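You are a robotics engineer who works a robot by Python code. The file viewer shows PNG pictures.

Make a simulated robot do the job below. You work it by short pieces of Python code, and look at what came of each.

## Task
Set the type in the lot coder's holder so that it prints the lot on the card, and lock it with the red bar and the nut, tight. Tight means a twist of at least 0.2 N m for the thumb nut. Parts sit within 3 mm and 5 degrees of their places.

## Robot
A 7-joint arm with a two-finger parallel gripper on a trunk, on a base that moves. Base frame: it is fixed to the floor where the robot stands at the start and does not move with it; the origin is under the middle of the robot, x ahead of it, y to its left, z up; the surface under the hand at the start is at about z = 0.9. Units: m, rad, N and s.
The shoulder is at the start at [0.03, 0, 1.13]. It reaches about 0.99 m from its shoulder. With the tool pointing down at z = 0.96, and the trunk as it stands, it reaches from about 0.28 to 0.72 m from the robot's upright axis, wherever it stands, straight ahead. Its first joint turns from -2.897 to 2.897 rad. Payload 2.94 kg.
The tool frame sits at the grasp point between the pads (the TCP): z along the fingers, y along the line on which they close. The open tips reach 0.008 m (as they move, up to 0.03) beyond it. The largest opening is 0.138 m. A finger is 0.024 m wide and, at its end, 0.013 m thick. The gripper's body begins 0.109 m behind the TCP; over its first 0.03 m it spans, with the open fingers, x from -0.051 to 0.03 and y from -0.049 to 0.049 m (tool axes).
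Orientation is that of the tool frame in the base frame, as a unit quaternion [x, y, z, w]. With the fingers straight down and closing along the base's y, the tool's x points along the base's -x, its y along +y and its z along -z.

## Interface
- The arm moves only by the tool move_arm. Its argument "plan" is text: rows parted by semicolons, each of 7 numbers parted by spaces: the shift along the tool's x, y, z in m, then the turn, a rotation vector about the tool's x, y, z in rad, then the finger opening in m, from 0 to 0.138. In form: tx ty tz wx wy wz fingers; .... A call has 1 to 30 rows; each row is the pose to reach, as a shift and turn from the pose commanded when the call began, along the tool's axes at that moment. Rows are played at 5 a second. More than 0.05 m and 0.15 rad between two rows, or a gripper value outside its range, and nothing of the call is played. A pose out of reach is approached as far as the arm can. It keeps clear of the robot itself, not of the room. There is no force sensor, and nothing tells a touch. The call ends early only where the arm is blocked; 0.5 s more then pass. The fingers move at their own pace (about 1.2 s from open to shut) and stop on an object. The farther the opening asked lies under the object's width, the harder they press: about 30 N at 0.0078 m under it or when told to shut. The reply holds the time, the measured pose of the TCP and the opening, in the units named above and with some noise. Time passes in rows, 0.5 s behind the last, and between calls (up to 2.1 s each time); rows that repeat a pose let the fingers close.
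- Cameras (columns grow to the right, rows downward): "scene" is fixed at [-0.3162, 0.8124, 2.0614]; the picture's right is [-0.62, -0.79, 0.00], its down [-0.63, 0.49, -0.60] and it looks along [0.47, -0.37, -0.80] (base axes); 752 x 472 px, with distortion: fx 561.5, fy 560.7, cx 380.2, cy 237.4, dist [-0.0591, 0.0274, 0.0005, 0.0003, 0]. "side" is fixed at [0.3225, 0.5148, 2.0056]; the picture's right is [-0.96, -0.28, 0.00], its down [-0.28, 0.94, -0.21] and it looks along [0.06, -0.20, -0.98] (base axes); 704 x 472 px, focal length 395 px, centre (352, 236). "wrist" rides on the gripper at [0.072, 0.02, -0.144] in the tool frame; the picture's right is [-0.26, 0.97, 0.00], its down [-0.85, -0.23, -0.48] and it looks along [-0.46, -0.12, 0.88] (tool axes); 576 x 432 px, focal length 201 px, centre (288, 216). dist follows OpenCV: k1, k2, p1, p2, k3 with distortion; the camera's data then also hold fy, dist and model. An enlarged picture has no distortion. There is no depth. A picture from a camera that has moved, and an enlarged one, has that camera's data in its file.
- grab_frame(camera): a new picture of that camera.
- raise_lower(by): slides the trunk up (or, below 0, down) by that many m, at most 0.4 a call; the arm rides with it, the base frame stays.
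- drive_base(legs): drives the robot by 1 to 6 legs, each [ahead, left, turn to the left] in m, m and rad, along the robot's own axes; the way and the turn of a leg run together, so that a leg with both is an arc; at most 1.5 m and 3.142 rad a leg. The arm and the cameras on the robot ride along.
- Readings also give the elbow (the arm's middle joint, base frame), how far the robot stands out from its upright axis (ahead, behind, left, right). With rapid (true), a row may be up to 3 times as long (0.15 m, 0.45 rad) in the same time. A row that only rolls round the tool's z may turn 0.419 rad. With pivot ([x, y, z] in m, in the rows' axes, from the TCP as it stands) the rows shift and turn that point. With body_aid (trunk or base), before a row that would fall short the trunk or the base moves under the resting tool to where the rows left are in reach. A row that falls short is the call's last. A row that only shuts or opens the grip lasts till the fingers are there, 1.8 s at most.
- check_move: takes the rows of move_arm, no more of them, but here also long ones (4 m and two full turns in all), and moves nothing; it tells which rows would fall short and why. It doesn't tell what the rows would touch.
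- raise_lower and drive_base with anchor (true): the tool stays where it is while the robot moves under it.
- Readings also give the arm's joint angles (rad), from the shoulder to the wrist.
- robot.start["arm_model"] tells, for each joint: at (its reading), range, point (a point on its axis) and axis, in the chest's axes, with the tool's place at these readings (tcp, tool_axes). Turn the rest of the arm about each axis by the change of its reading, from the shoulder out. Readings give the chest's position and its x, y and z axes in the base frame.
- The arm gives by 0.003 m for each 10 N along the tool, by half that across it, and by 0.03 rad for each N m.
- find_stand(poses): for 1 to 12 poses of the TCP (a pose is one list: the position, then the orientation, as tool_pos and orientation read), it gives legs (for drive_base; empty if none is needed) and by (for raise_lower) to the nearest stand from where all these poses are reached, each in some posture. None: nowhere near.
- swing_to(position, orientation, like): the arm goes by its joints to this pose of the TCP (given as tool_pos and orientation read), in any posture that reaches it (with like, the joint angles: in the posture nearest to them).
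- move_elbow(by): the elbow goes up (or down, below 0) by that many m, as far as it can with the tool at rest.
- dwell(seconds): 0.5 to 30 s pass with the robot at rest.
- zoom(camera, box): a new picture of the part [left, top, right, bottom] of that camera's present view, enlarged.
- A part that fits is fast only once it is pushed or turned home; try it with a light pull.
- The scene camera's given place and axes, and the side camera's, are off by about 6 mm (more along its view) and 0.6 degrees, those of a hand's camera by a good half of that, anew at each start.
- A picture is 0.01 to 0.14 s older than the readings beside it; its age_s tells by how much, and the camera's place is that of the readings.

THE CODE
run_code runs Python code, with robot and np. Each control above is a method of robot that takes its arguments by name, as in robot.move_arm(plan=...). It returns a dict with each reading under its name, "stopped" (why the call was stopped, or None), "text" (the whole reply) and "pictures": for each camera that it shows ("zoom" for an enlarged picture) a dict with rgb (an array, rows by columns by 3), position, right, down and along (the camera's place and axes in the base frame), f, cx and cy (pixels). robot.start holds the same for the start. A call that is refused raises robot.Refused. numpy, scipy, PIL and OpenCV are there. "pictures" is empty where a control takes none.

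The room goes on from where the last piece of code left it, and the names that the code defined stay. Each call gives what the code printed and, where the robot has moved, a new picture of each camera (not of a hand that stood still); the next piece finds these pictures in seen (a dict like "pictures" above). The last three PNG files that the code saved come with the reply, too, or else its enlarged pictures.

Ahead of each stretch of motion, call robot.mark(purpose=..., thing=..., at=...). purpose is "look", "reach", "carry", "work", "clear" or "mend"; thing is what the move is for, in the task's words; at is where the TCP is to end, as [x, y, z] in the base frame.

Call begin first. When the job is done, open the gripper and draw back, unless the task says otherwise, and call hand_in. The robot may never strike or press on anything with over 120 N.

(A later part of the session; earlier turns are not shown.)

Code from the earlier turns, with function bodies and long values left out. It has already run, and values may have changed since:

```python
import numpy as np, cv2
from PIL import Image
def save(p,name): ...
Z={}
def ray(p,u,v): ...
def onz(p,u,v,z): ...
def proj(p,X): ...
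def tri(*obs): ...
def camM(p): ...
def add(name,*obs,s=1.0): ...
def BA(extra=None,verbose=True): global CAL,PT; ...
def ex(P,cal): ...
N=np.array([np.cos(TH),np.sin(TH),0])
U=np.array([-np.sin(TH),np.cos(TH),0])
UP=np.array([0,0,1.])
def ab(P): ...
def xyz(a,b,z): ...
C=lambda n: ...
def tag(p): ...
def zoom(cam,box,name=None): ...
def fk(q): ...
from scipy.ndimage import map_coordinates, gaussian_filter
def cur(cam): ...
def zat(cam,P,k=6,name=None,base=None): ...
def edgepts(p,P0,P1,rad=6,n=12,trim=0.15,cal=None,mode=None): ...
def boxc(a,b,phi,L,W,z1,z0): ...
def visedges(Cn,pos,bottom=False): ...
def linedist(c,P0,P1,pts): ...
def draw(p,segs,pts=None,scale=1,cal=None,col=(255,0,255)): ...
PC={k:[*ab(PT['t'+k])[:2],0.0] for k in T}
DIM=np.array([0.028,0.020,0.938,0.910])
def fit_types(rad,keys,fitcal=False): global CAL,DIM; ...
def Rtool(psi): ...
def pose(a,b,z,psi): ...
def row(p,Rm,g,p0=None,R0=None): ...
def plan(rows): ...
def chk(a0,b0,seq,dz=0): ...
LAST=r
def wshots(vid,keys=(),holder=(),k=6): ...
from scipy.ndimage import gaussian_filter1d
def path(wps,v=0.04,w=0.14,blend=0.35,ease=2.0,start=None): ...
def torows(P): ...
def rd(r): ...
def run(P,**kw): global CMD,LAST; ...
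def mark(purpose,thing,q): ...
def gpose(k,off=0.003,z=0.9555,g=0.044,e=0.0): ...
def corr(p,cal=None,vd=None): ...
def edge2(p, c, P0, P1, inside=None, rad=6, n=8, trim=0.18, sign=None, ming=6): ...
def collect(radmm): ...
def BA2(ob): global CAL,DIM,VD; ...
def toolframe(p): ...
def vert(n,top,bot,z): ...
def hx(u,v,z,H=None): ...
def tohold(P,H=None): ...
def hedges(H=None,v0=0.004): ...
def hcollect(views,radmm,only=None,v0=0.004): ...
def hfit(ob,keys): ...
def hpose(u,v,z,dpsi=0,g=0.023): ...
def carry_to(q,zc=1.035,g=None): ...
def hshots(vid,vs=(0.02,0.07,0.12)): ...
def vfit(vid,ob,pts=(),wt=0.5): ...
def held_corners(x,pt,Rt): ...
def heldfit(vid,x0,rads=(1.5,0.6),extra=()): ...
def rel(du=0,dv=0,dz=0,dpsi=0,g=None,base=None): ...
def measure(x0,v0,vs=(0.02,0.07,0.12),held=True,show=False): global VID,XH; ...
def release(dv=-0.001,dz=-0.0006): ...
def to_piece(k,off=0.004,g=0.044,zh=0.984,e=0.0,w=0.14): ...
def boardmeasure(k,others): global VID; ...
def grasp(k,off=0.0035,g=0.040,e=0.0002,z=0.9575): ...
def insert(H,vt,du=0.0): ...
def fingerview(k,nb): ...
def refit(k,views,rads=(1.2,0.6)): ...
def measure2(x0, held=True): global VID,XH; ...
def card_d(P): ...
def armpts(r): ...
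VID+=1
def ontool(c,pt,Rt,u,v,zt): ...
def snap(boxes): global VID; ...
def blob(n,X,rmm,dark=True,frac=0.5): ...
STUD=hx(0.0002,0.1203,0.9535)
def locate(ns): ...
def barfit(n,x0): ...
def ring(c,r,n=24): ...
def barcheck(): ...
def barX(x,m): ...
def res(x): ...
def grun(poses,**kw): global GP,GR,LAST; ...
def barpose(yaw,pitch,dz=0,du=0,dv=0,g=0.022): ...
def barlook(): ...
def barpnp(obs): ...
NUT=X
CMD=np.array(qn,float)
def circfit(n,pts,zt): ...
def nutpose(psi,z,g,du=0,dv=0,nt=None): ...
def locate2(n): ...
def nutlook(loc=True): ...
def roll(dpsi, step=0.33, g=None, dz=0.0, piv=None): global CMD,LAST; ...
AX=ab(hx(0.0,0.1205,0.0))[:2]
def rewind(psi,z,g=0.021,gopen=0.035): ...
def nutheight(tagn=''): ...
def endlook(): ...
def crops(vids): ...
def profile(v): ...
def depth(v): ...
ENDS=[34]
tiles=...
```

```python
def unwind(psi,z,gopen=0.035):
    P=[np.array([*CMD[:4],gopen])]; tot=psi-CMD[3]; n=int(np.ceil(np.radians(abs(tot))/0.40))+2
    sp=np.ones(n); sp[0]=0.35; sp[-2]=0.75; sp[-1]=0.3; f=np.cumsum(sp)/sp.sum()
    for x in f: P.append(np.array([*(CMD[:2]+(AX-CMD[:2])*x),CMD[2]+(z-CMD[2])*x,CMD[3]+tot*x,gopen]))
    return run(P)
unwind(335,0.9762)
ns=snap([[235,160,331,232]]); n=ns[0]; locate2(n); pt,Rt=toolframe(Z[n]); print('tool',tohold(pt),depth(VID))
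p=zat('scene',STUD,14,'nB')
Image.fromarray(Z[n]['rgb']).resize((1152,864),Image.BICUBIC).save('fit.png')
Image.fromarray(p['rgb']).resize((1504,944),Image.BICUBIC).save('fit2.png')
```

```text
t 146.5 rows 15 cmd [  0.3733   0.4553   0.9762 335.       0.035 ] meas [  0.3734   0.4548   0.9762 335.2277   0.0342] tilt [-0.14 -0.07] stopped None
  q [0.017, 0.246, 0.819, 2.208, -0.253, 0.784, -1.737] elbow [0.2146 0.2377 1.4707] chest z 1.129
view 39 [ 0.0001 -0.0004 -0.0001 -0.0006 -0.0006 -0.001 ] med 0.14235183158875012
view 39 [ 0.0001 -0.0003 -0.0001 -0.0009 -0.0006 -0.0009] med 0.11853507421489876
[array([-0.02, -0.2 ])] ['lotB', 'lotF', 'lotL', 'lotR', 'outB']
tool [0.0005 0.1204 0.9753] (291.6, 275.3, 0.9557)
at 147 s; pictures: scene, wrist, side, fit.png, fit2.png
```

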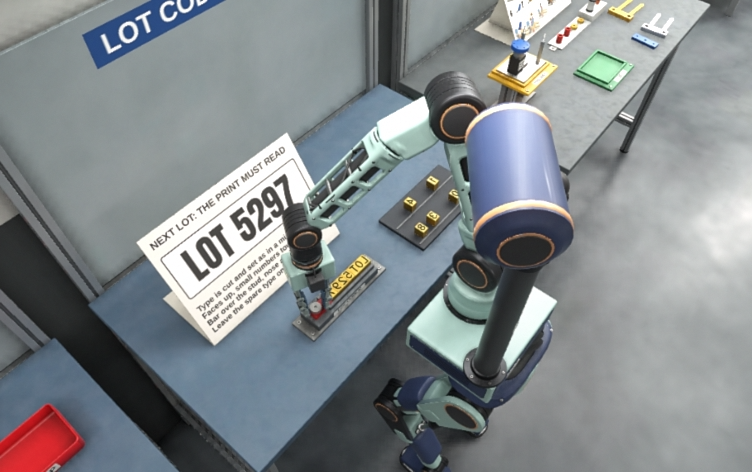

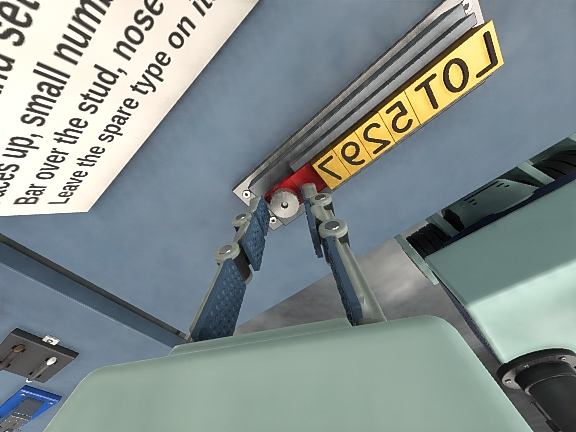

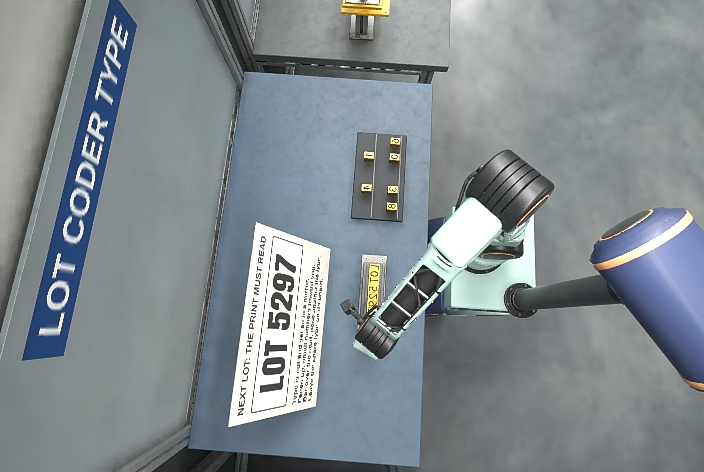

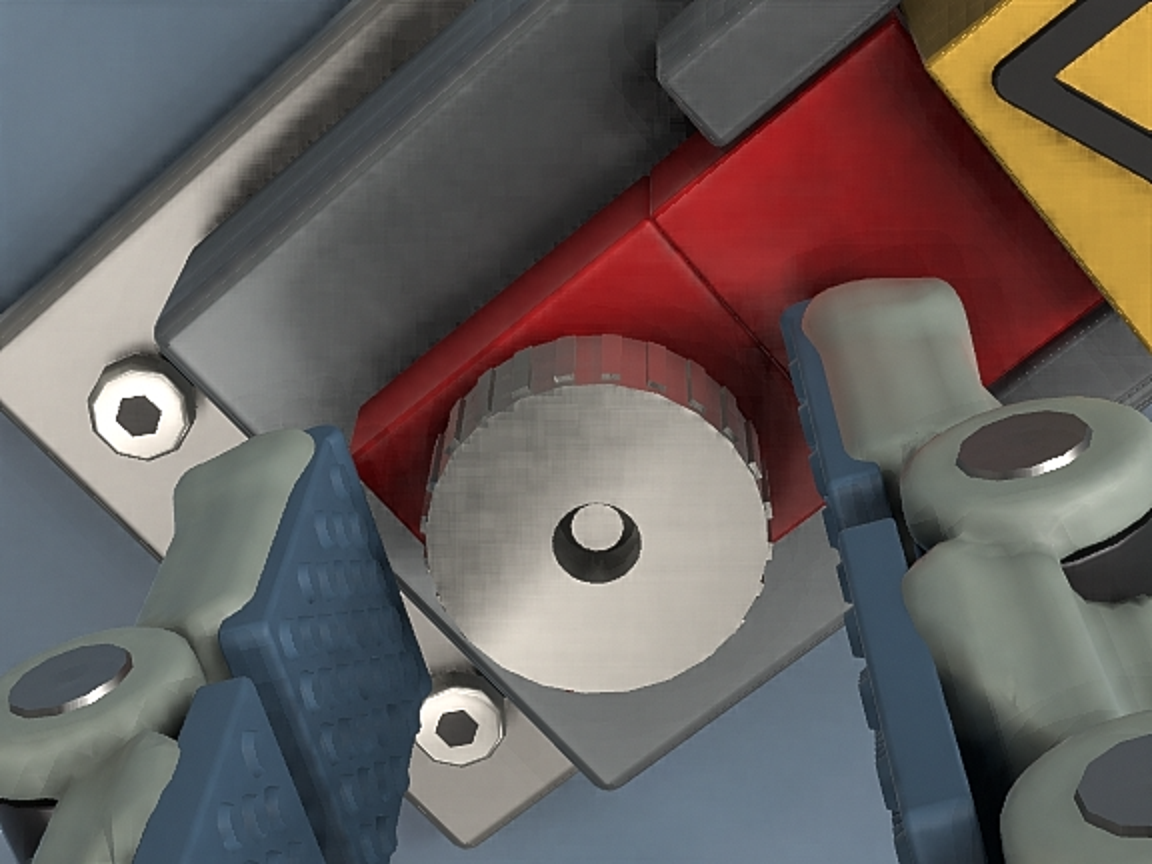

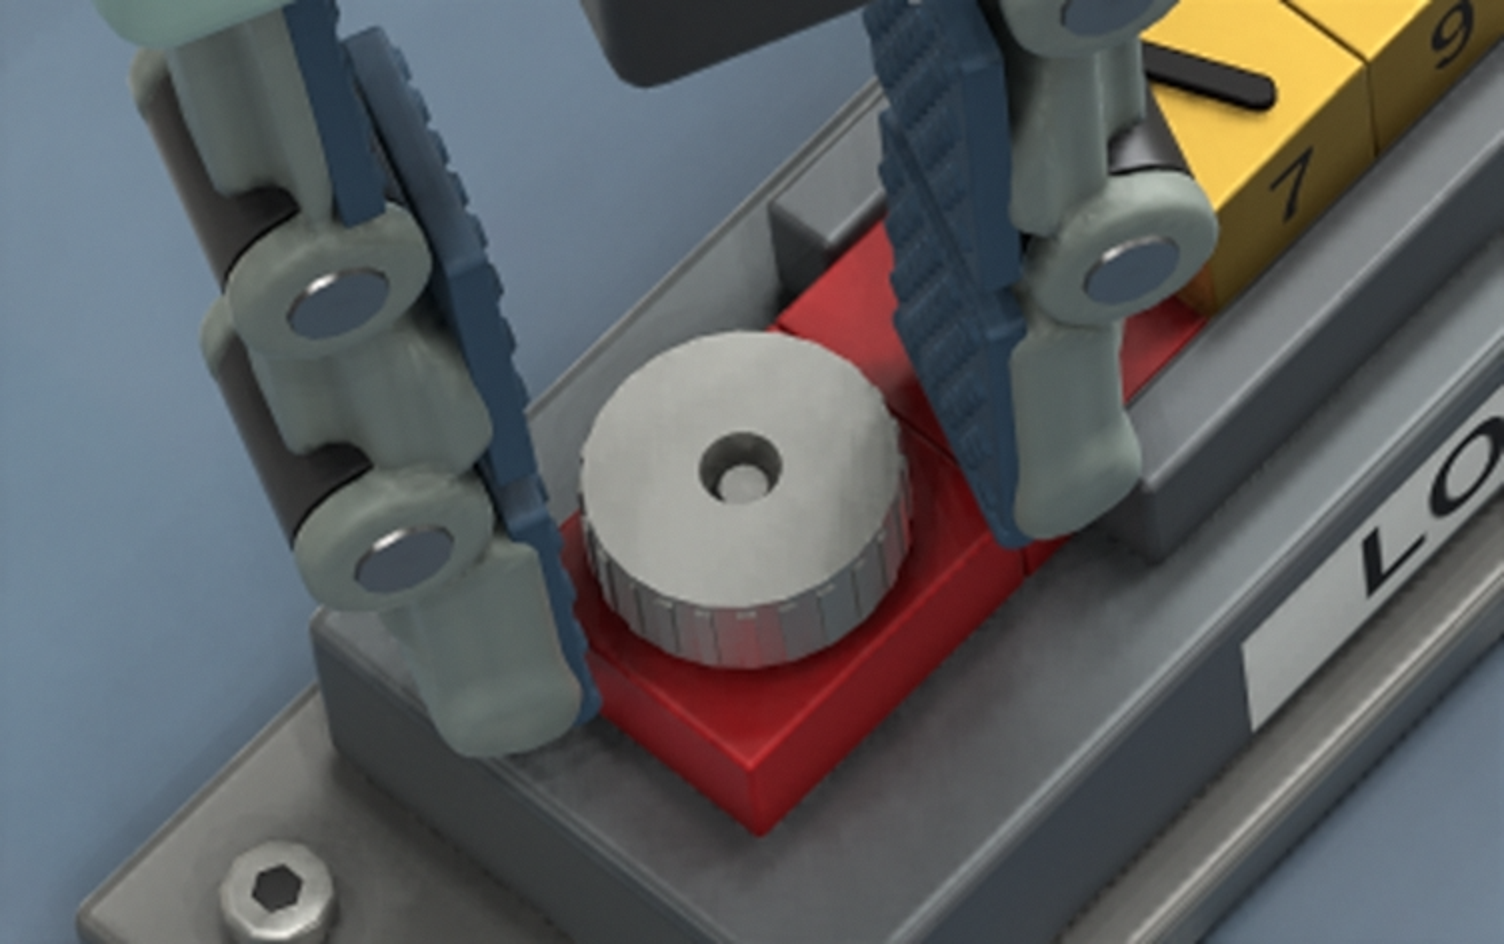

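```python
Xn,e=tri((C('nB'),741/2,468/2),(C(n),597/2,543/2)); print('nut top',tohold(Xn),e)
Xs,e=tri((C('nB'),743/2,484/2),(C(n),597/2,527/2)); print('stud top',tohold(Xs),e)
Xb,e=tri((C('nB'),779/2,326/2),(C(n),651/2,219/2)); print('bar top',tohold(Xb),e)
print('bore length',vert('z0_30',(300,586/2),(300,515/2),0.9671))
print('table under nut',[ab(PT[k])[2] for k in ('tabBL','tabFL')],'nut top on table',NUT[2])
save(np.array(Image.fromarray(Z['z0_30']['rgb']).crop((265,240,335,310)).resize((840,840),Image.BICUBIC)),'fit.png')
```

```text
nut top [0.0003 0.1205 0.9553] [0.0001, 0.0001]
stud top [0.0004 0.1205 0.9527] [0.0, 0.0]
bar top [0.0136 0.1037 0.9419] [0.0001, 0.0001]
bore length (np.float64(0.012950000000000017), np.float64(0.6452899568056605))
table under nut [np.float64(0.9019692542308101), np.float64(0.9016853520709001)] nut top on table 0.9137937780813696
at 147 s; pictures: fit.png
```

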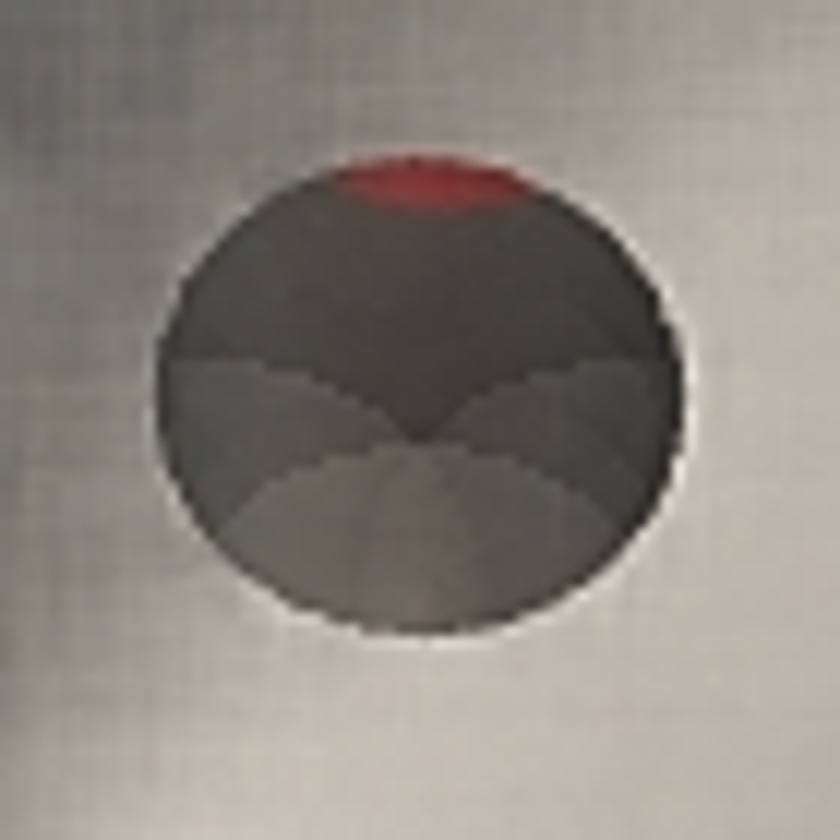

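```python
def unwrap(n,a0,a1,R=0.0131):
    c=C(n); an=np.radians(np.arange(a0,a1,0.125)); zs=np.arange(0.9556,0.9449,-0.0001)
    ce=hx(0.0003,0.1205,0); im=Z[n]['rgb'].astype(float)
    X=np.array([[ce+R*(np.cos(t)*N+np.sin(t)*U)+UP*z for t in an] for z in zs]); uv=proj(c,X.reshape(-1,3))
    return np.stack([map_coordinates(im[...,k],[uv[:,1]-.5,uv[:,0]-.5],order=3) for k in range(3)],1).reshape(len(zs),len(an),3).clip(0,255).astype(np.uint8)
STRIPS=[np.hstack([unwrap(n,300,380),unwrap('nB',110,180)])]
def tlook():
    ns=snap([[235,160,331,232]]); n=ns[0]; locate2(n); pt,Rt=toolframe(Z[n]); m,_=rd(LAST)
    ps=np.degrees(np.arctan2(Rt[:,0]@U,Rt[:,0]@N))%360
    print('psi cmd',CMD[3],'reading',m[3],'camera',ps,'lag deg',m[3]-CMD[3],ps-CMD[3],'q7',LAST['joint angles'][6],'depth',depth(VID))
    zat('scene',STUD,14,f'nS{VID}'); STRIPS.append(np.hstack([unwrap(n,300,380),unwrap(f'nS{VID}',110,180)])); save(np.vstack(STRIPS),'fit.png'); return n
mark('work','thumb nut',[*AX,0.9762])
run([rel(g=0.0),rel(dpsi=-2,g=0.0),rel(dpsi=-4,g=0.0),rel(dpsi=-6,g=0.0)])
n=tlook()
```

```text
t 148.4 rows 4 cmd [  0.3733   0.4553   0.9762 329.       0.    ] meas [  0.3733   0.4549   0.9761 329.7989   0.0245] tilt [-0.25 -0.02] stopped None
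  q [0.002, 0.241, 0.801, 2.208, -0.243, 0.782, -1.649] elbow [0.2159 0.2387 1.4749] chest z 1.129
view 40 [-0.0007 -0.0006 -0.0006 -0.0013  0.0007 -0.0009] med 0.1678797125753209
view 40 [-0.0008 -0.0007 -0.0007 -0.0011  0.0008 -0.0008] med 0.0969269614410895
[array([ 0.08, -0.12])] ['lotB', 'lotF', 'lotL', 'lotR', 'endB', 'outB', 'endB']
psi cmd 329.0 reading 329.7988745118253 camera 329.6947503988003 lag deg 0.7988745118253178 0.694750398800295 q7 -1.649 depth (291.3, 275.0, 0.9557)
at 148 s; pictures: scene, wrist, side, fit.png
```

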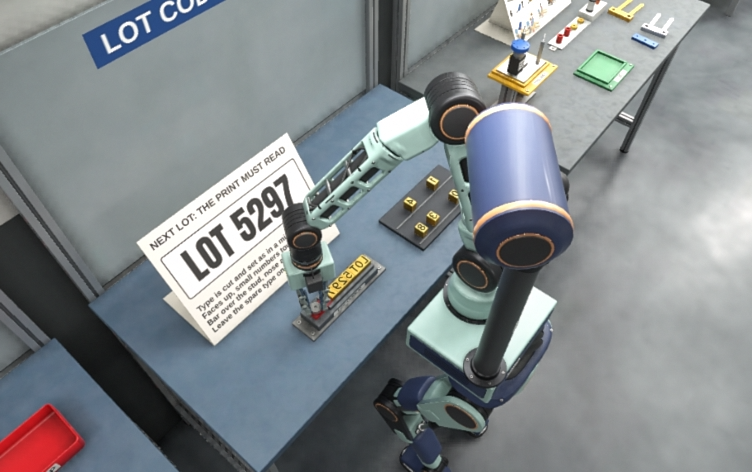

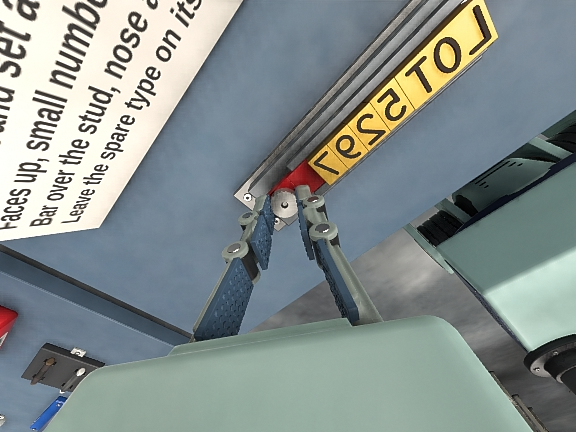

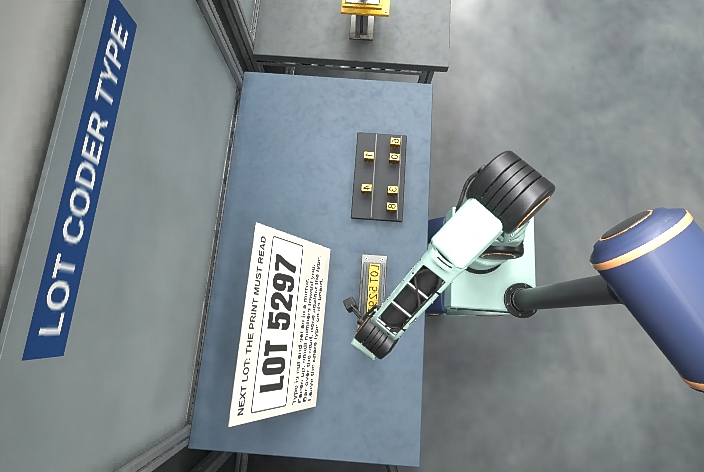

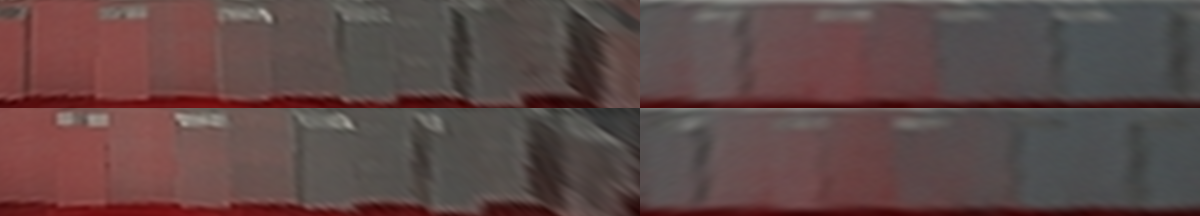

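```python
run([rel(dpsi=-3),rel(dpsi=-6),rel(dpsi=-9),rel(dpsi=-12)])
n=tlook()
```

```text
t 149.5 rows 4 cmd [  0.3733   0.4553   0.9762 317.       0.    ] meas [  0.3731   0.4553   0.9766 317.589    0.0255] tilt [ 0.1  -0.31] stopped None
  q [-0.038, 0.229, 0.759, 2.21, -0.232, 0.78, -1.445] elbow [0.2117 0.2427 1.4734] chest z 1.129
view 41 [-0.0005  0.0003  0.0005  0.0005  0.0006 -0.0016] med 0.16740677604547136
view 41 [-0.0005  0.0003  0.0004  0.0005  0.0006 -0.0016] med 0.17540022585668189
[array([-0.26,  0.02])] ['lotB', 'lotF', 'lotL', 'endB', 'outB', 'outB', 'endB']
psi cmd 317.0 reading 317.58898926052586 camera 317.56931295575924 lag deg 0.5889892605258638 0.5693129557592442 q7 -1.445 depth (288.2, 272.1, 0.9557)
at 150 s; pictures: scene, wrist, side, fit.png
```

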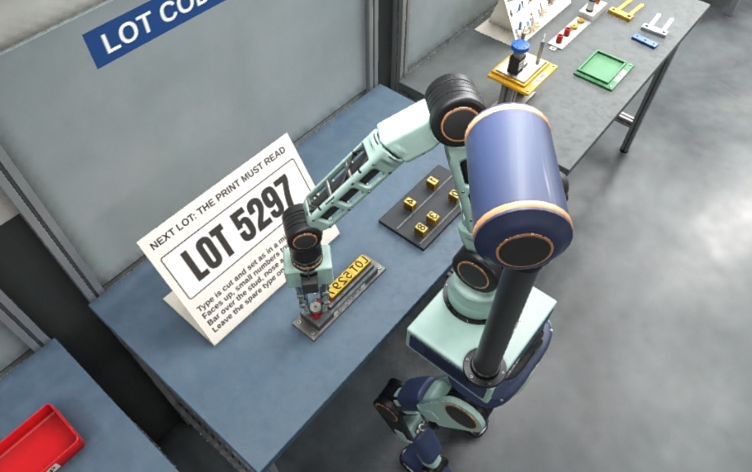

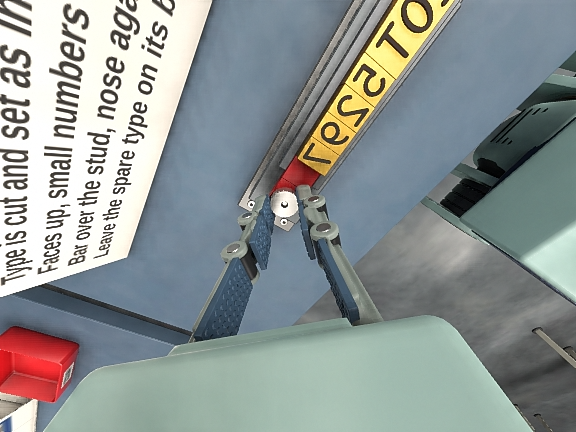

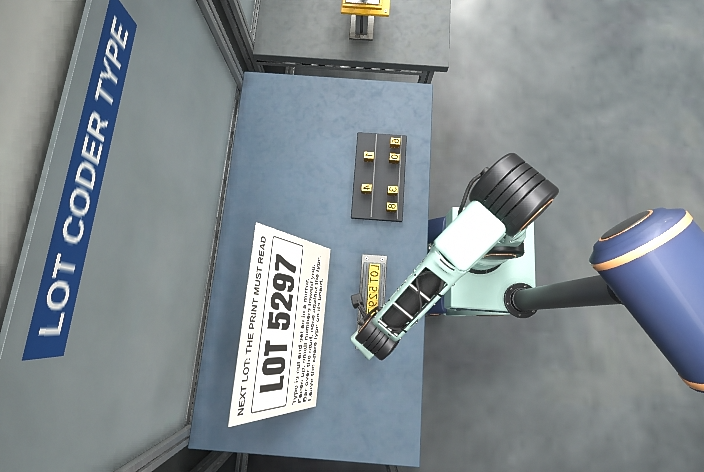

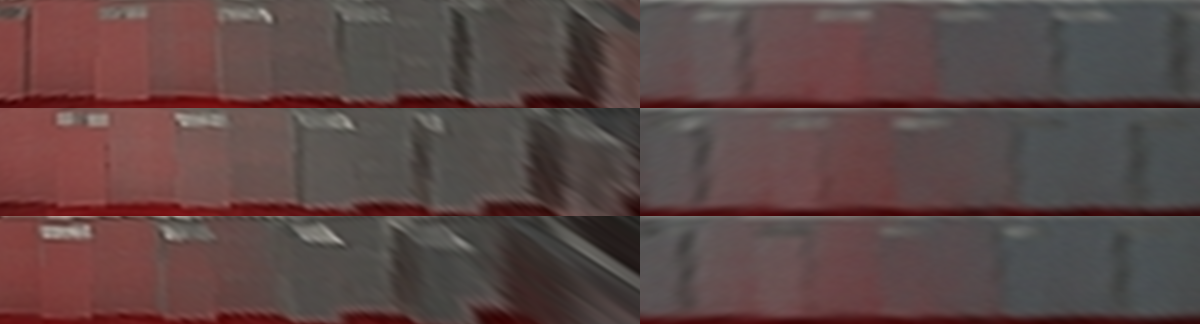

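```python
before=rd(LAST)[0][3]; q7b=LAST['joint angles'][6]
mark('clear','thumb nut',[*AX,0.9762])
r=run([rel(g=0.038)])
n=tlook()
after=rd(LAST)[0][3]; print('spring deg',before-after,'Nm',np.radians(before-after)/0.03,'q7',q7b,LAST['joint angles'][6])
```

```text
t 150.7 rows 1 cmd [  0.3733   0.4553   0.9762 317.       0.038 ] meas [  0.373    0.4561   0.977  317.1162   0.0377] tilt [ 0.15 -0.21] stopped None
  q [-0.038, 0.227, 0.759, 2.21, -0.229, 0.782, -1.438] elbow [0.2109 0.2392 1.4736] chest z 1.129
view 42 [-0.0003 -0.0009 -0.0002 -0.0014  0.0005  0.0004] med 0.18891512334096375
view 42 [-0.0005 -0.0009 -0.0005 -0.0016  0.0016  0.0035] med 0.2891937230812309
[array([0.83, 0.31])] ['lotB', 'lotF', 'lotL', 'endB', 'outB', 'outB', 'endB']
psi cmd 317.0 reading 317.11620146574955 camera 317.1300553969571 lag deg 0.1162014657495547 0.13005539695711832 q7 -1.438 depth (284.7, 268.0, 0.9559)
spring deg 0.47278779477630906 Nm 0.27505678940299466 q7 -1.445 -1.438
at 151 s; pictures: scene, wrist, side, fit.png
```

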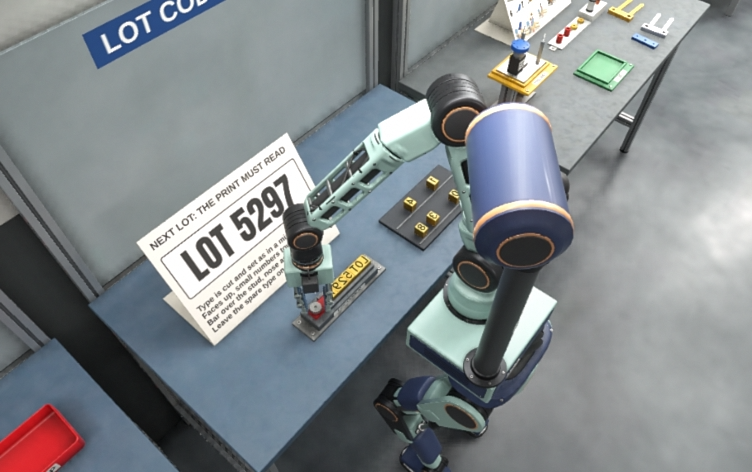

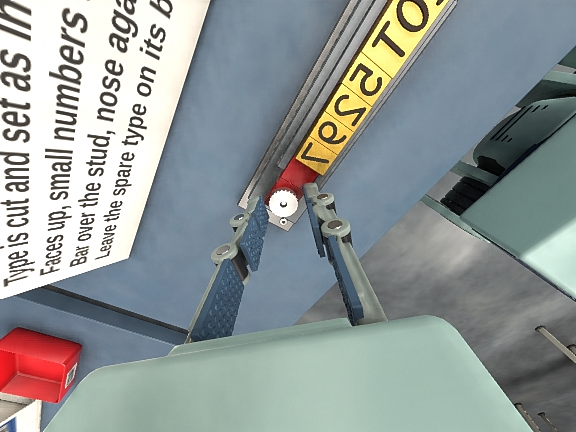

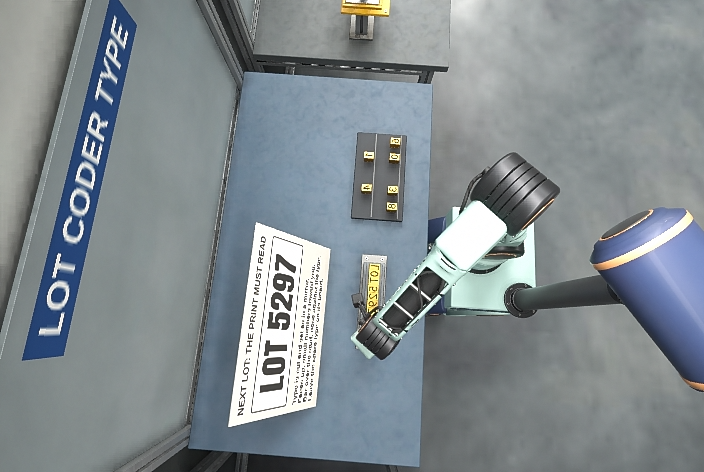

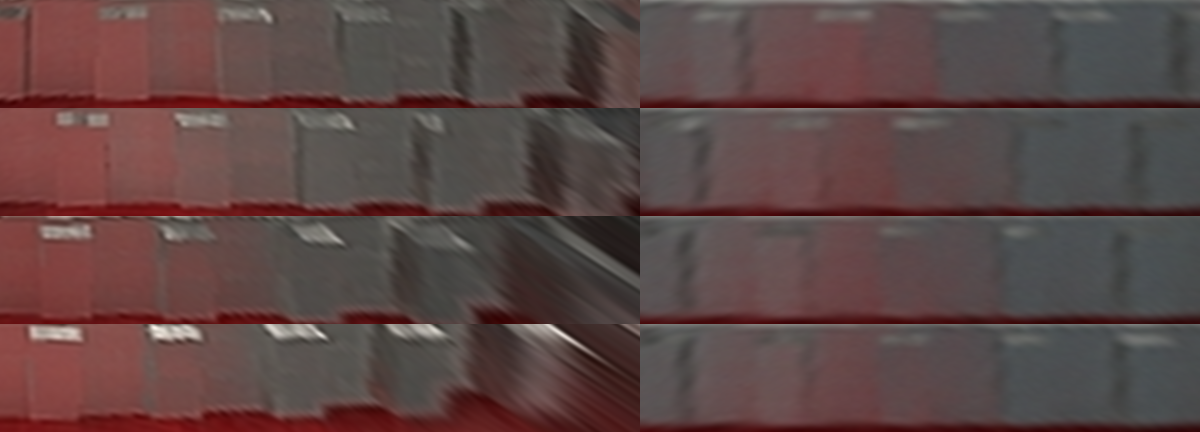

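```python
q=[0.385,0.39,1.13,305,0.138]
P=path([[CMD[0],CMD[1],1.03,CMD[3],0.04],q],v=0.04,blend=0.5)
c=robot.check_move(plan=plan(torows(P)))['text']; print(c); assert c.startswith('every row')
mark('clear','thumb nut',q)
run(P)
p=zat('scene',hx(0,0.045,0.945),7,'fin_s'); Image.fromarray(p['rgb']).resize((1504,944),Image.BICUBIC).save('fit.png')
p=zoom('side',[180,110,440,440],'fin_d'); segs=[]
for k in '146038':
    Cn=boxc(*PC[k],*DIM); segs+=[(Cn[i],Cn[(i+1)%4]) for i in range(4)]
segs+=[(PT['cardTR'],PT['cardTL']),(PT['cardFR'],PT['cardFL'])]
draw(p,segs,scale=2).save('fit2.png')
b=cur('wrist'); p=zat('wrist',hx(0,0.04,0.95),3,'fin_w',b); Image.fromarray(p['rgb']).resize((1152,864),Image.BICUBIC).save('fit3.png')
```

```text
every row is in reach
t 152.9 rows 7 cmd [  0.385   0.39    1.13  305.      0.138] meas [  0.3864   0.3865   1.1307 304.7867   0.1379] tilt [-0.16 -0.03] stopped None
  q [0.007, -0.141, 0.503, 2.044, 0.073, 1.225, -1.705] elbow [0.0834 0.2297 1.4907] chest z 1.1298
at 153 s; pictures: scene, wrist, side, fit.png, fit2.png, fit3.png
```

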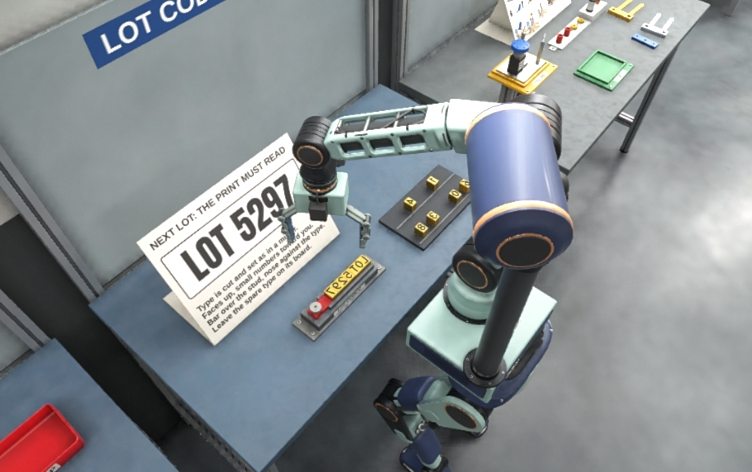

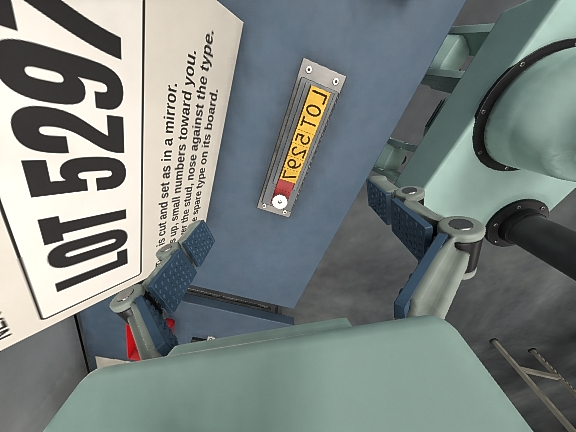

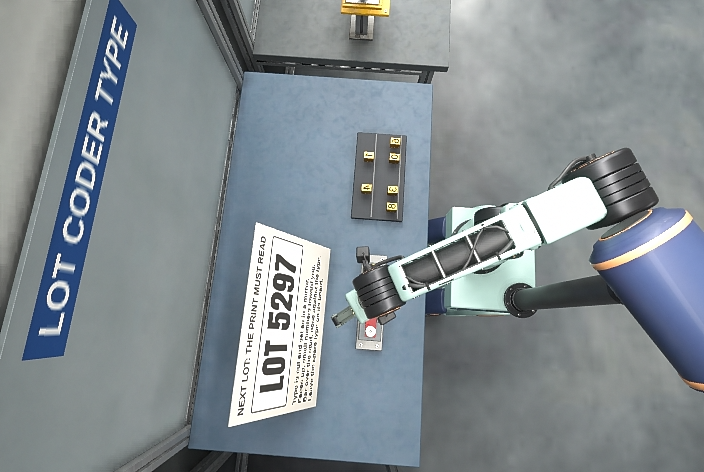

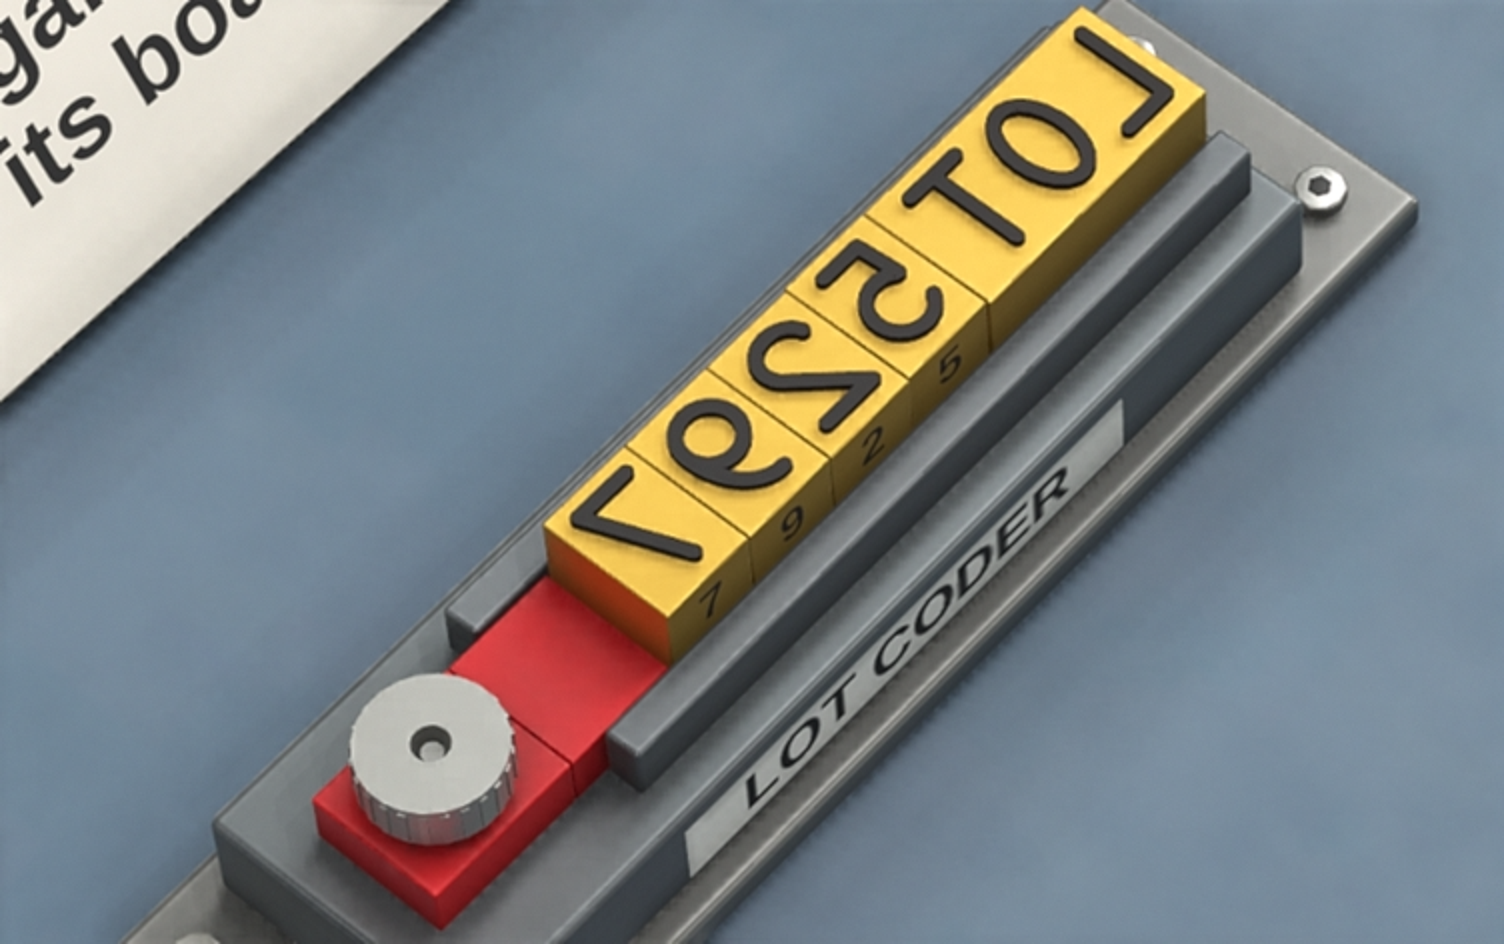

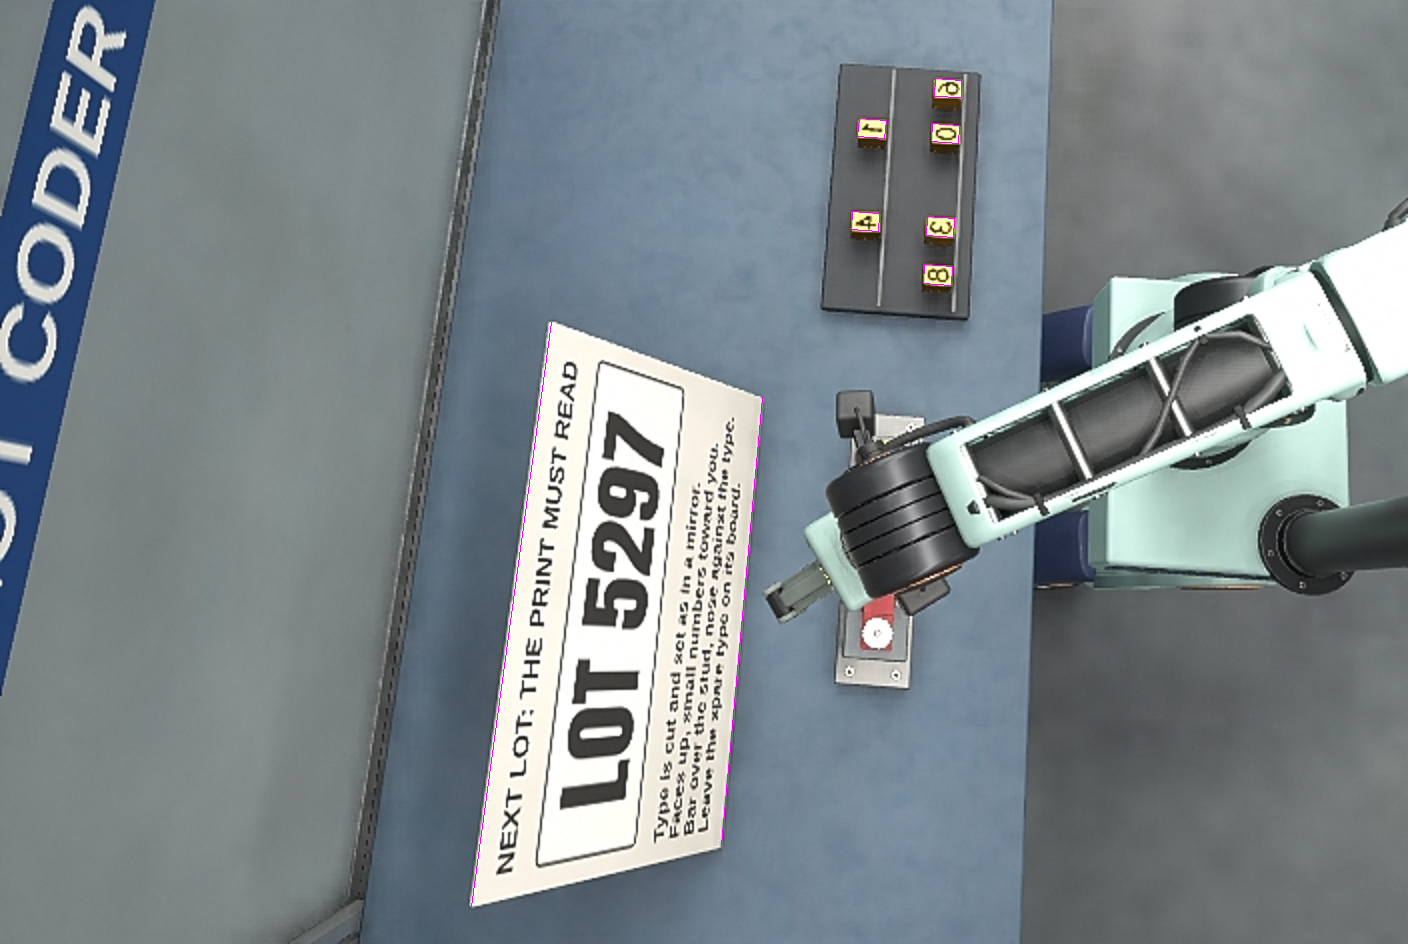

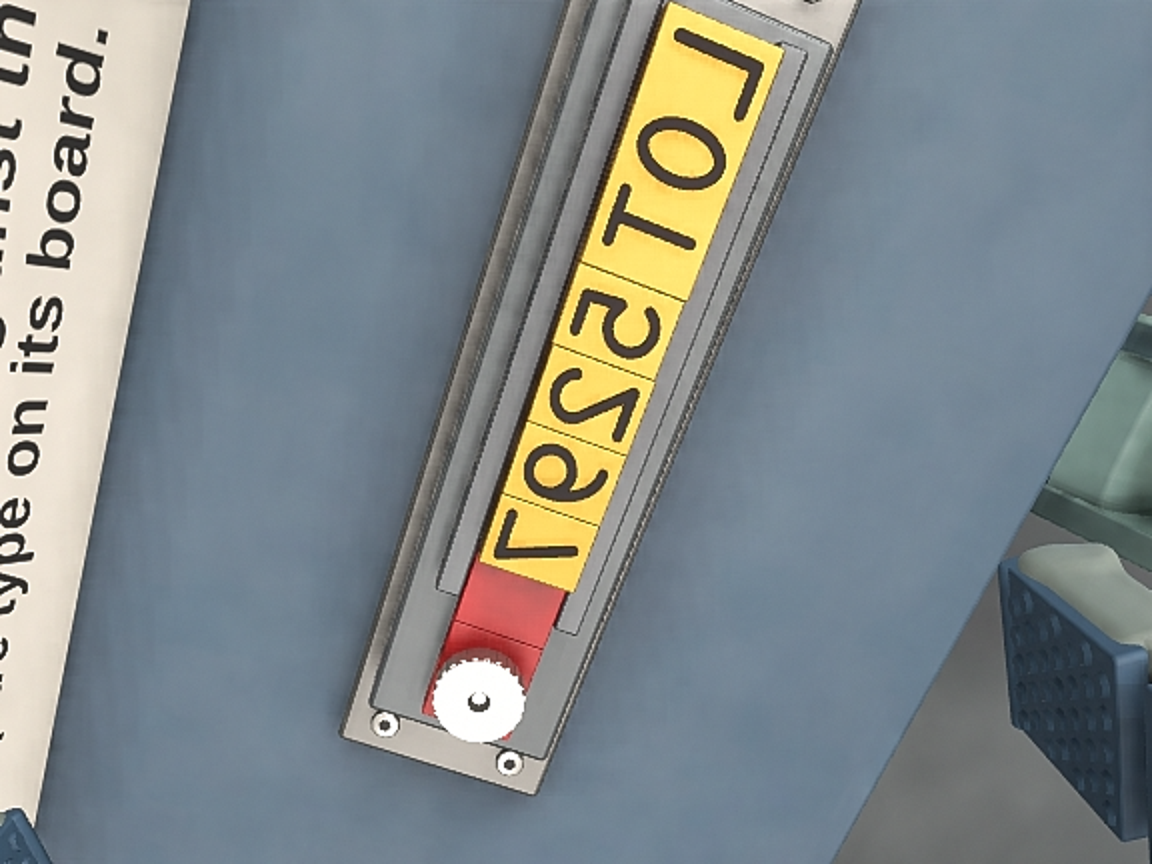

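Request:
hand_in()

```text
Handed in.
```

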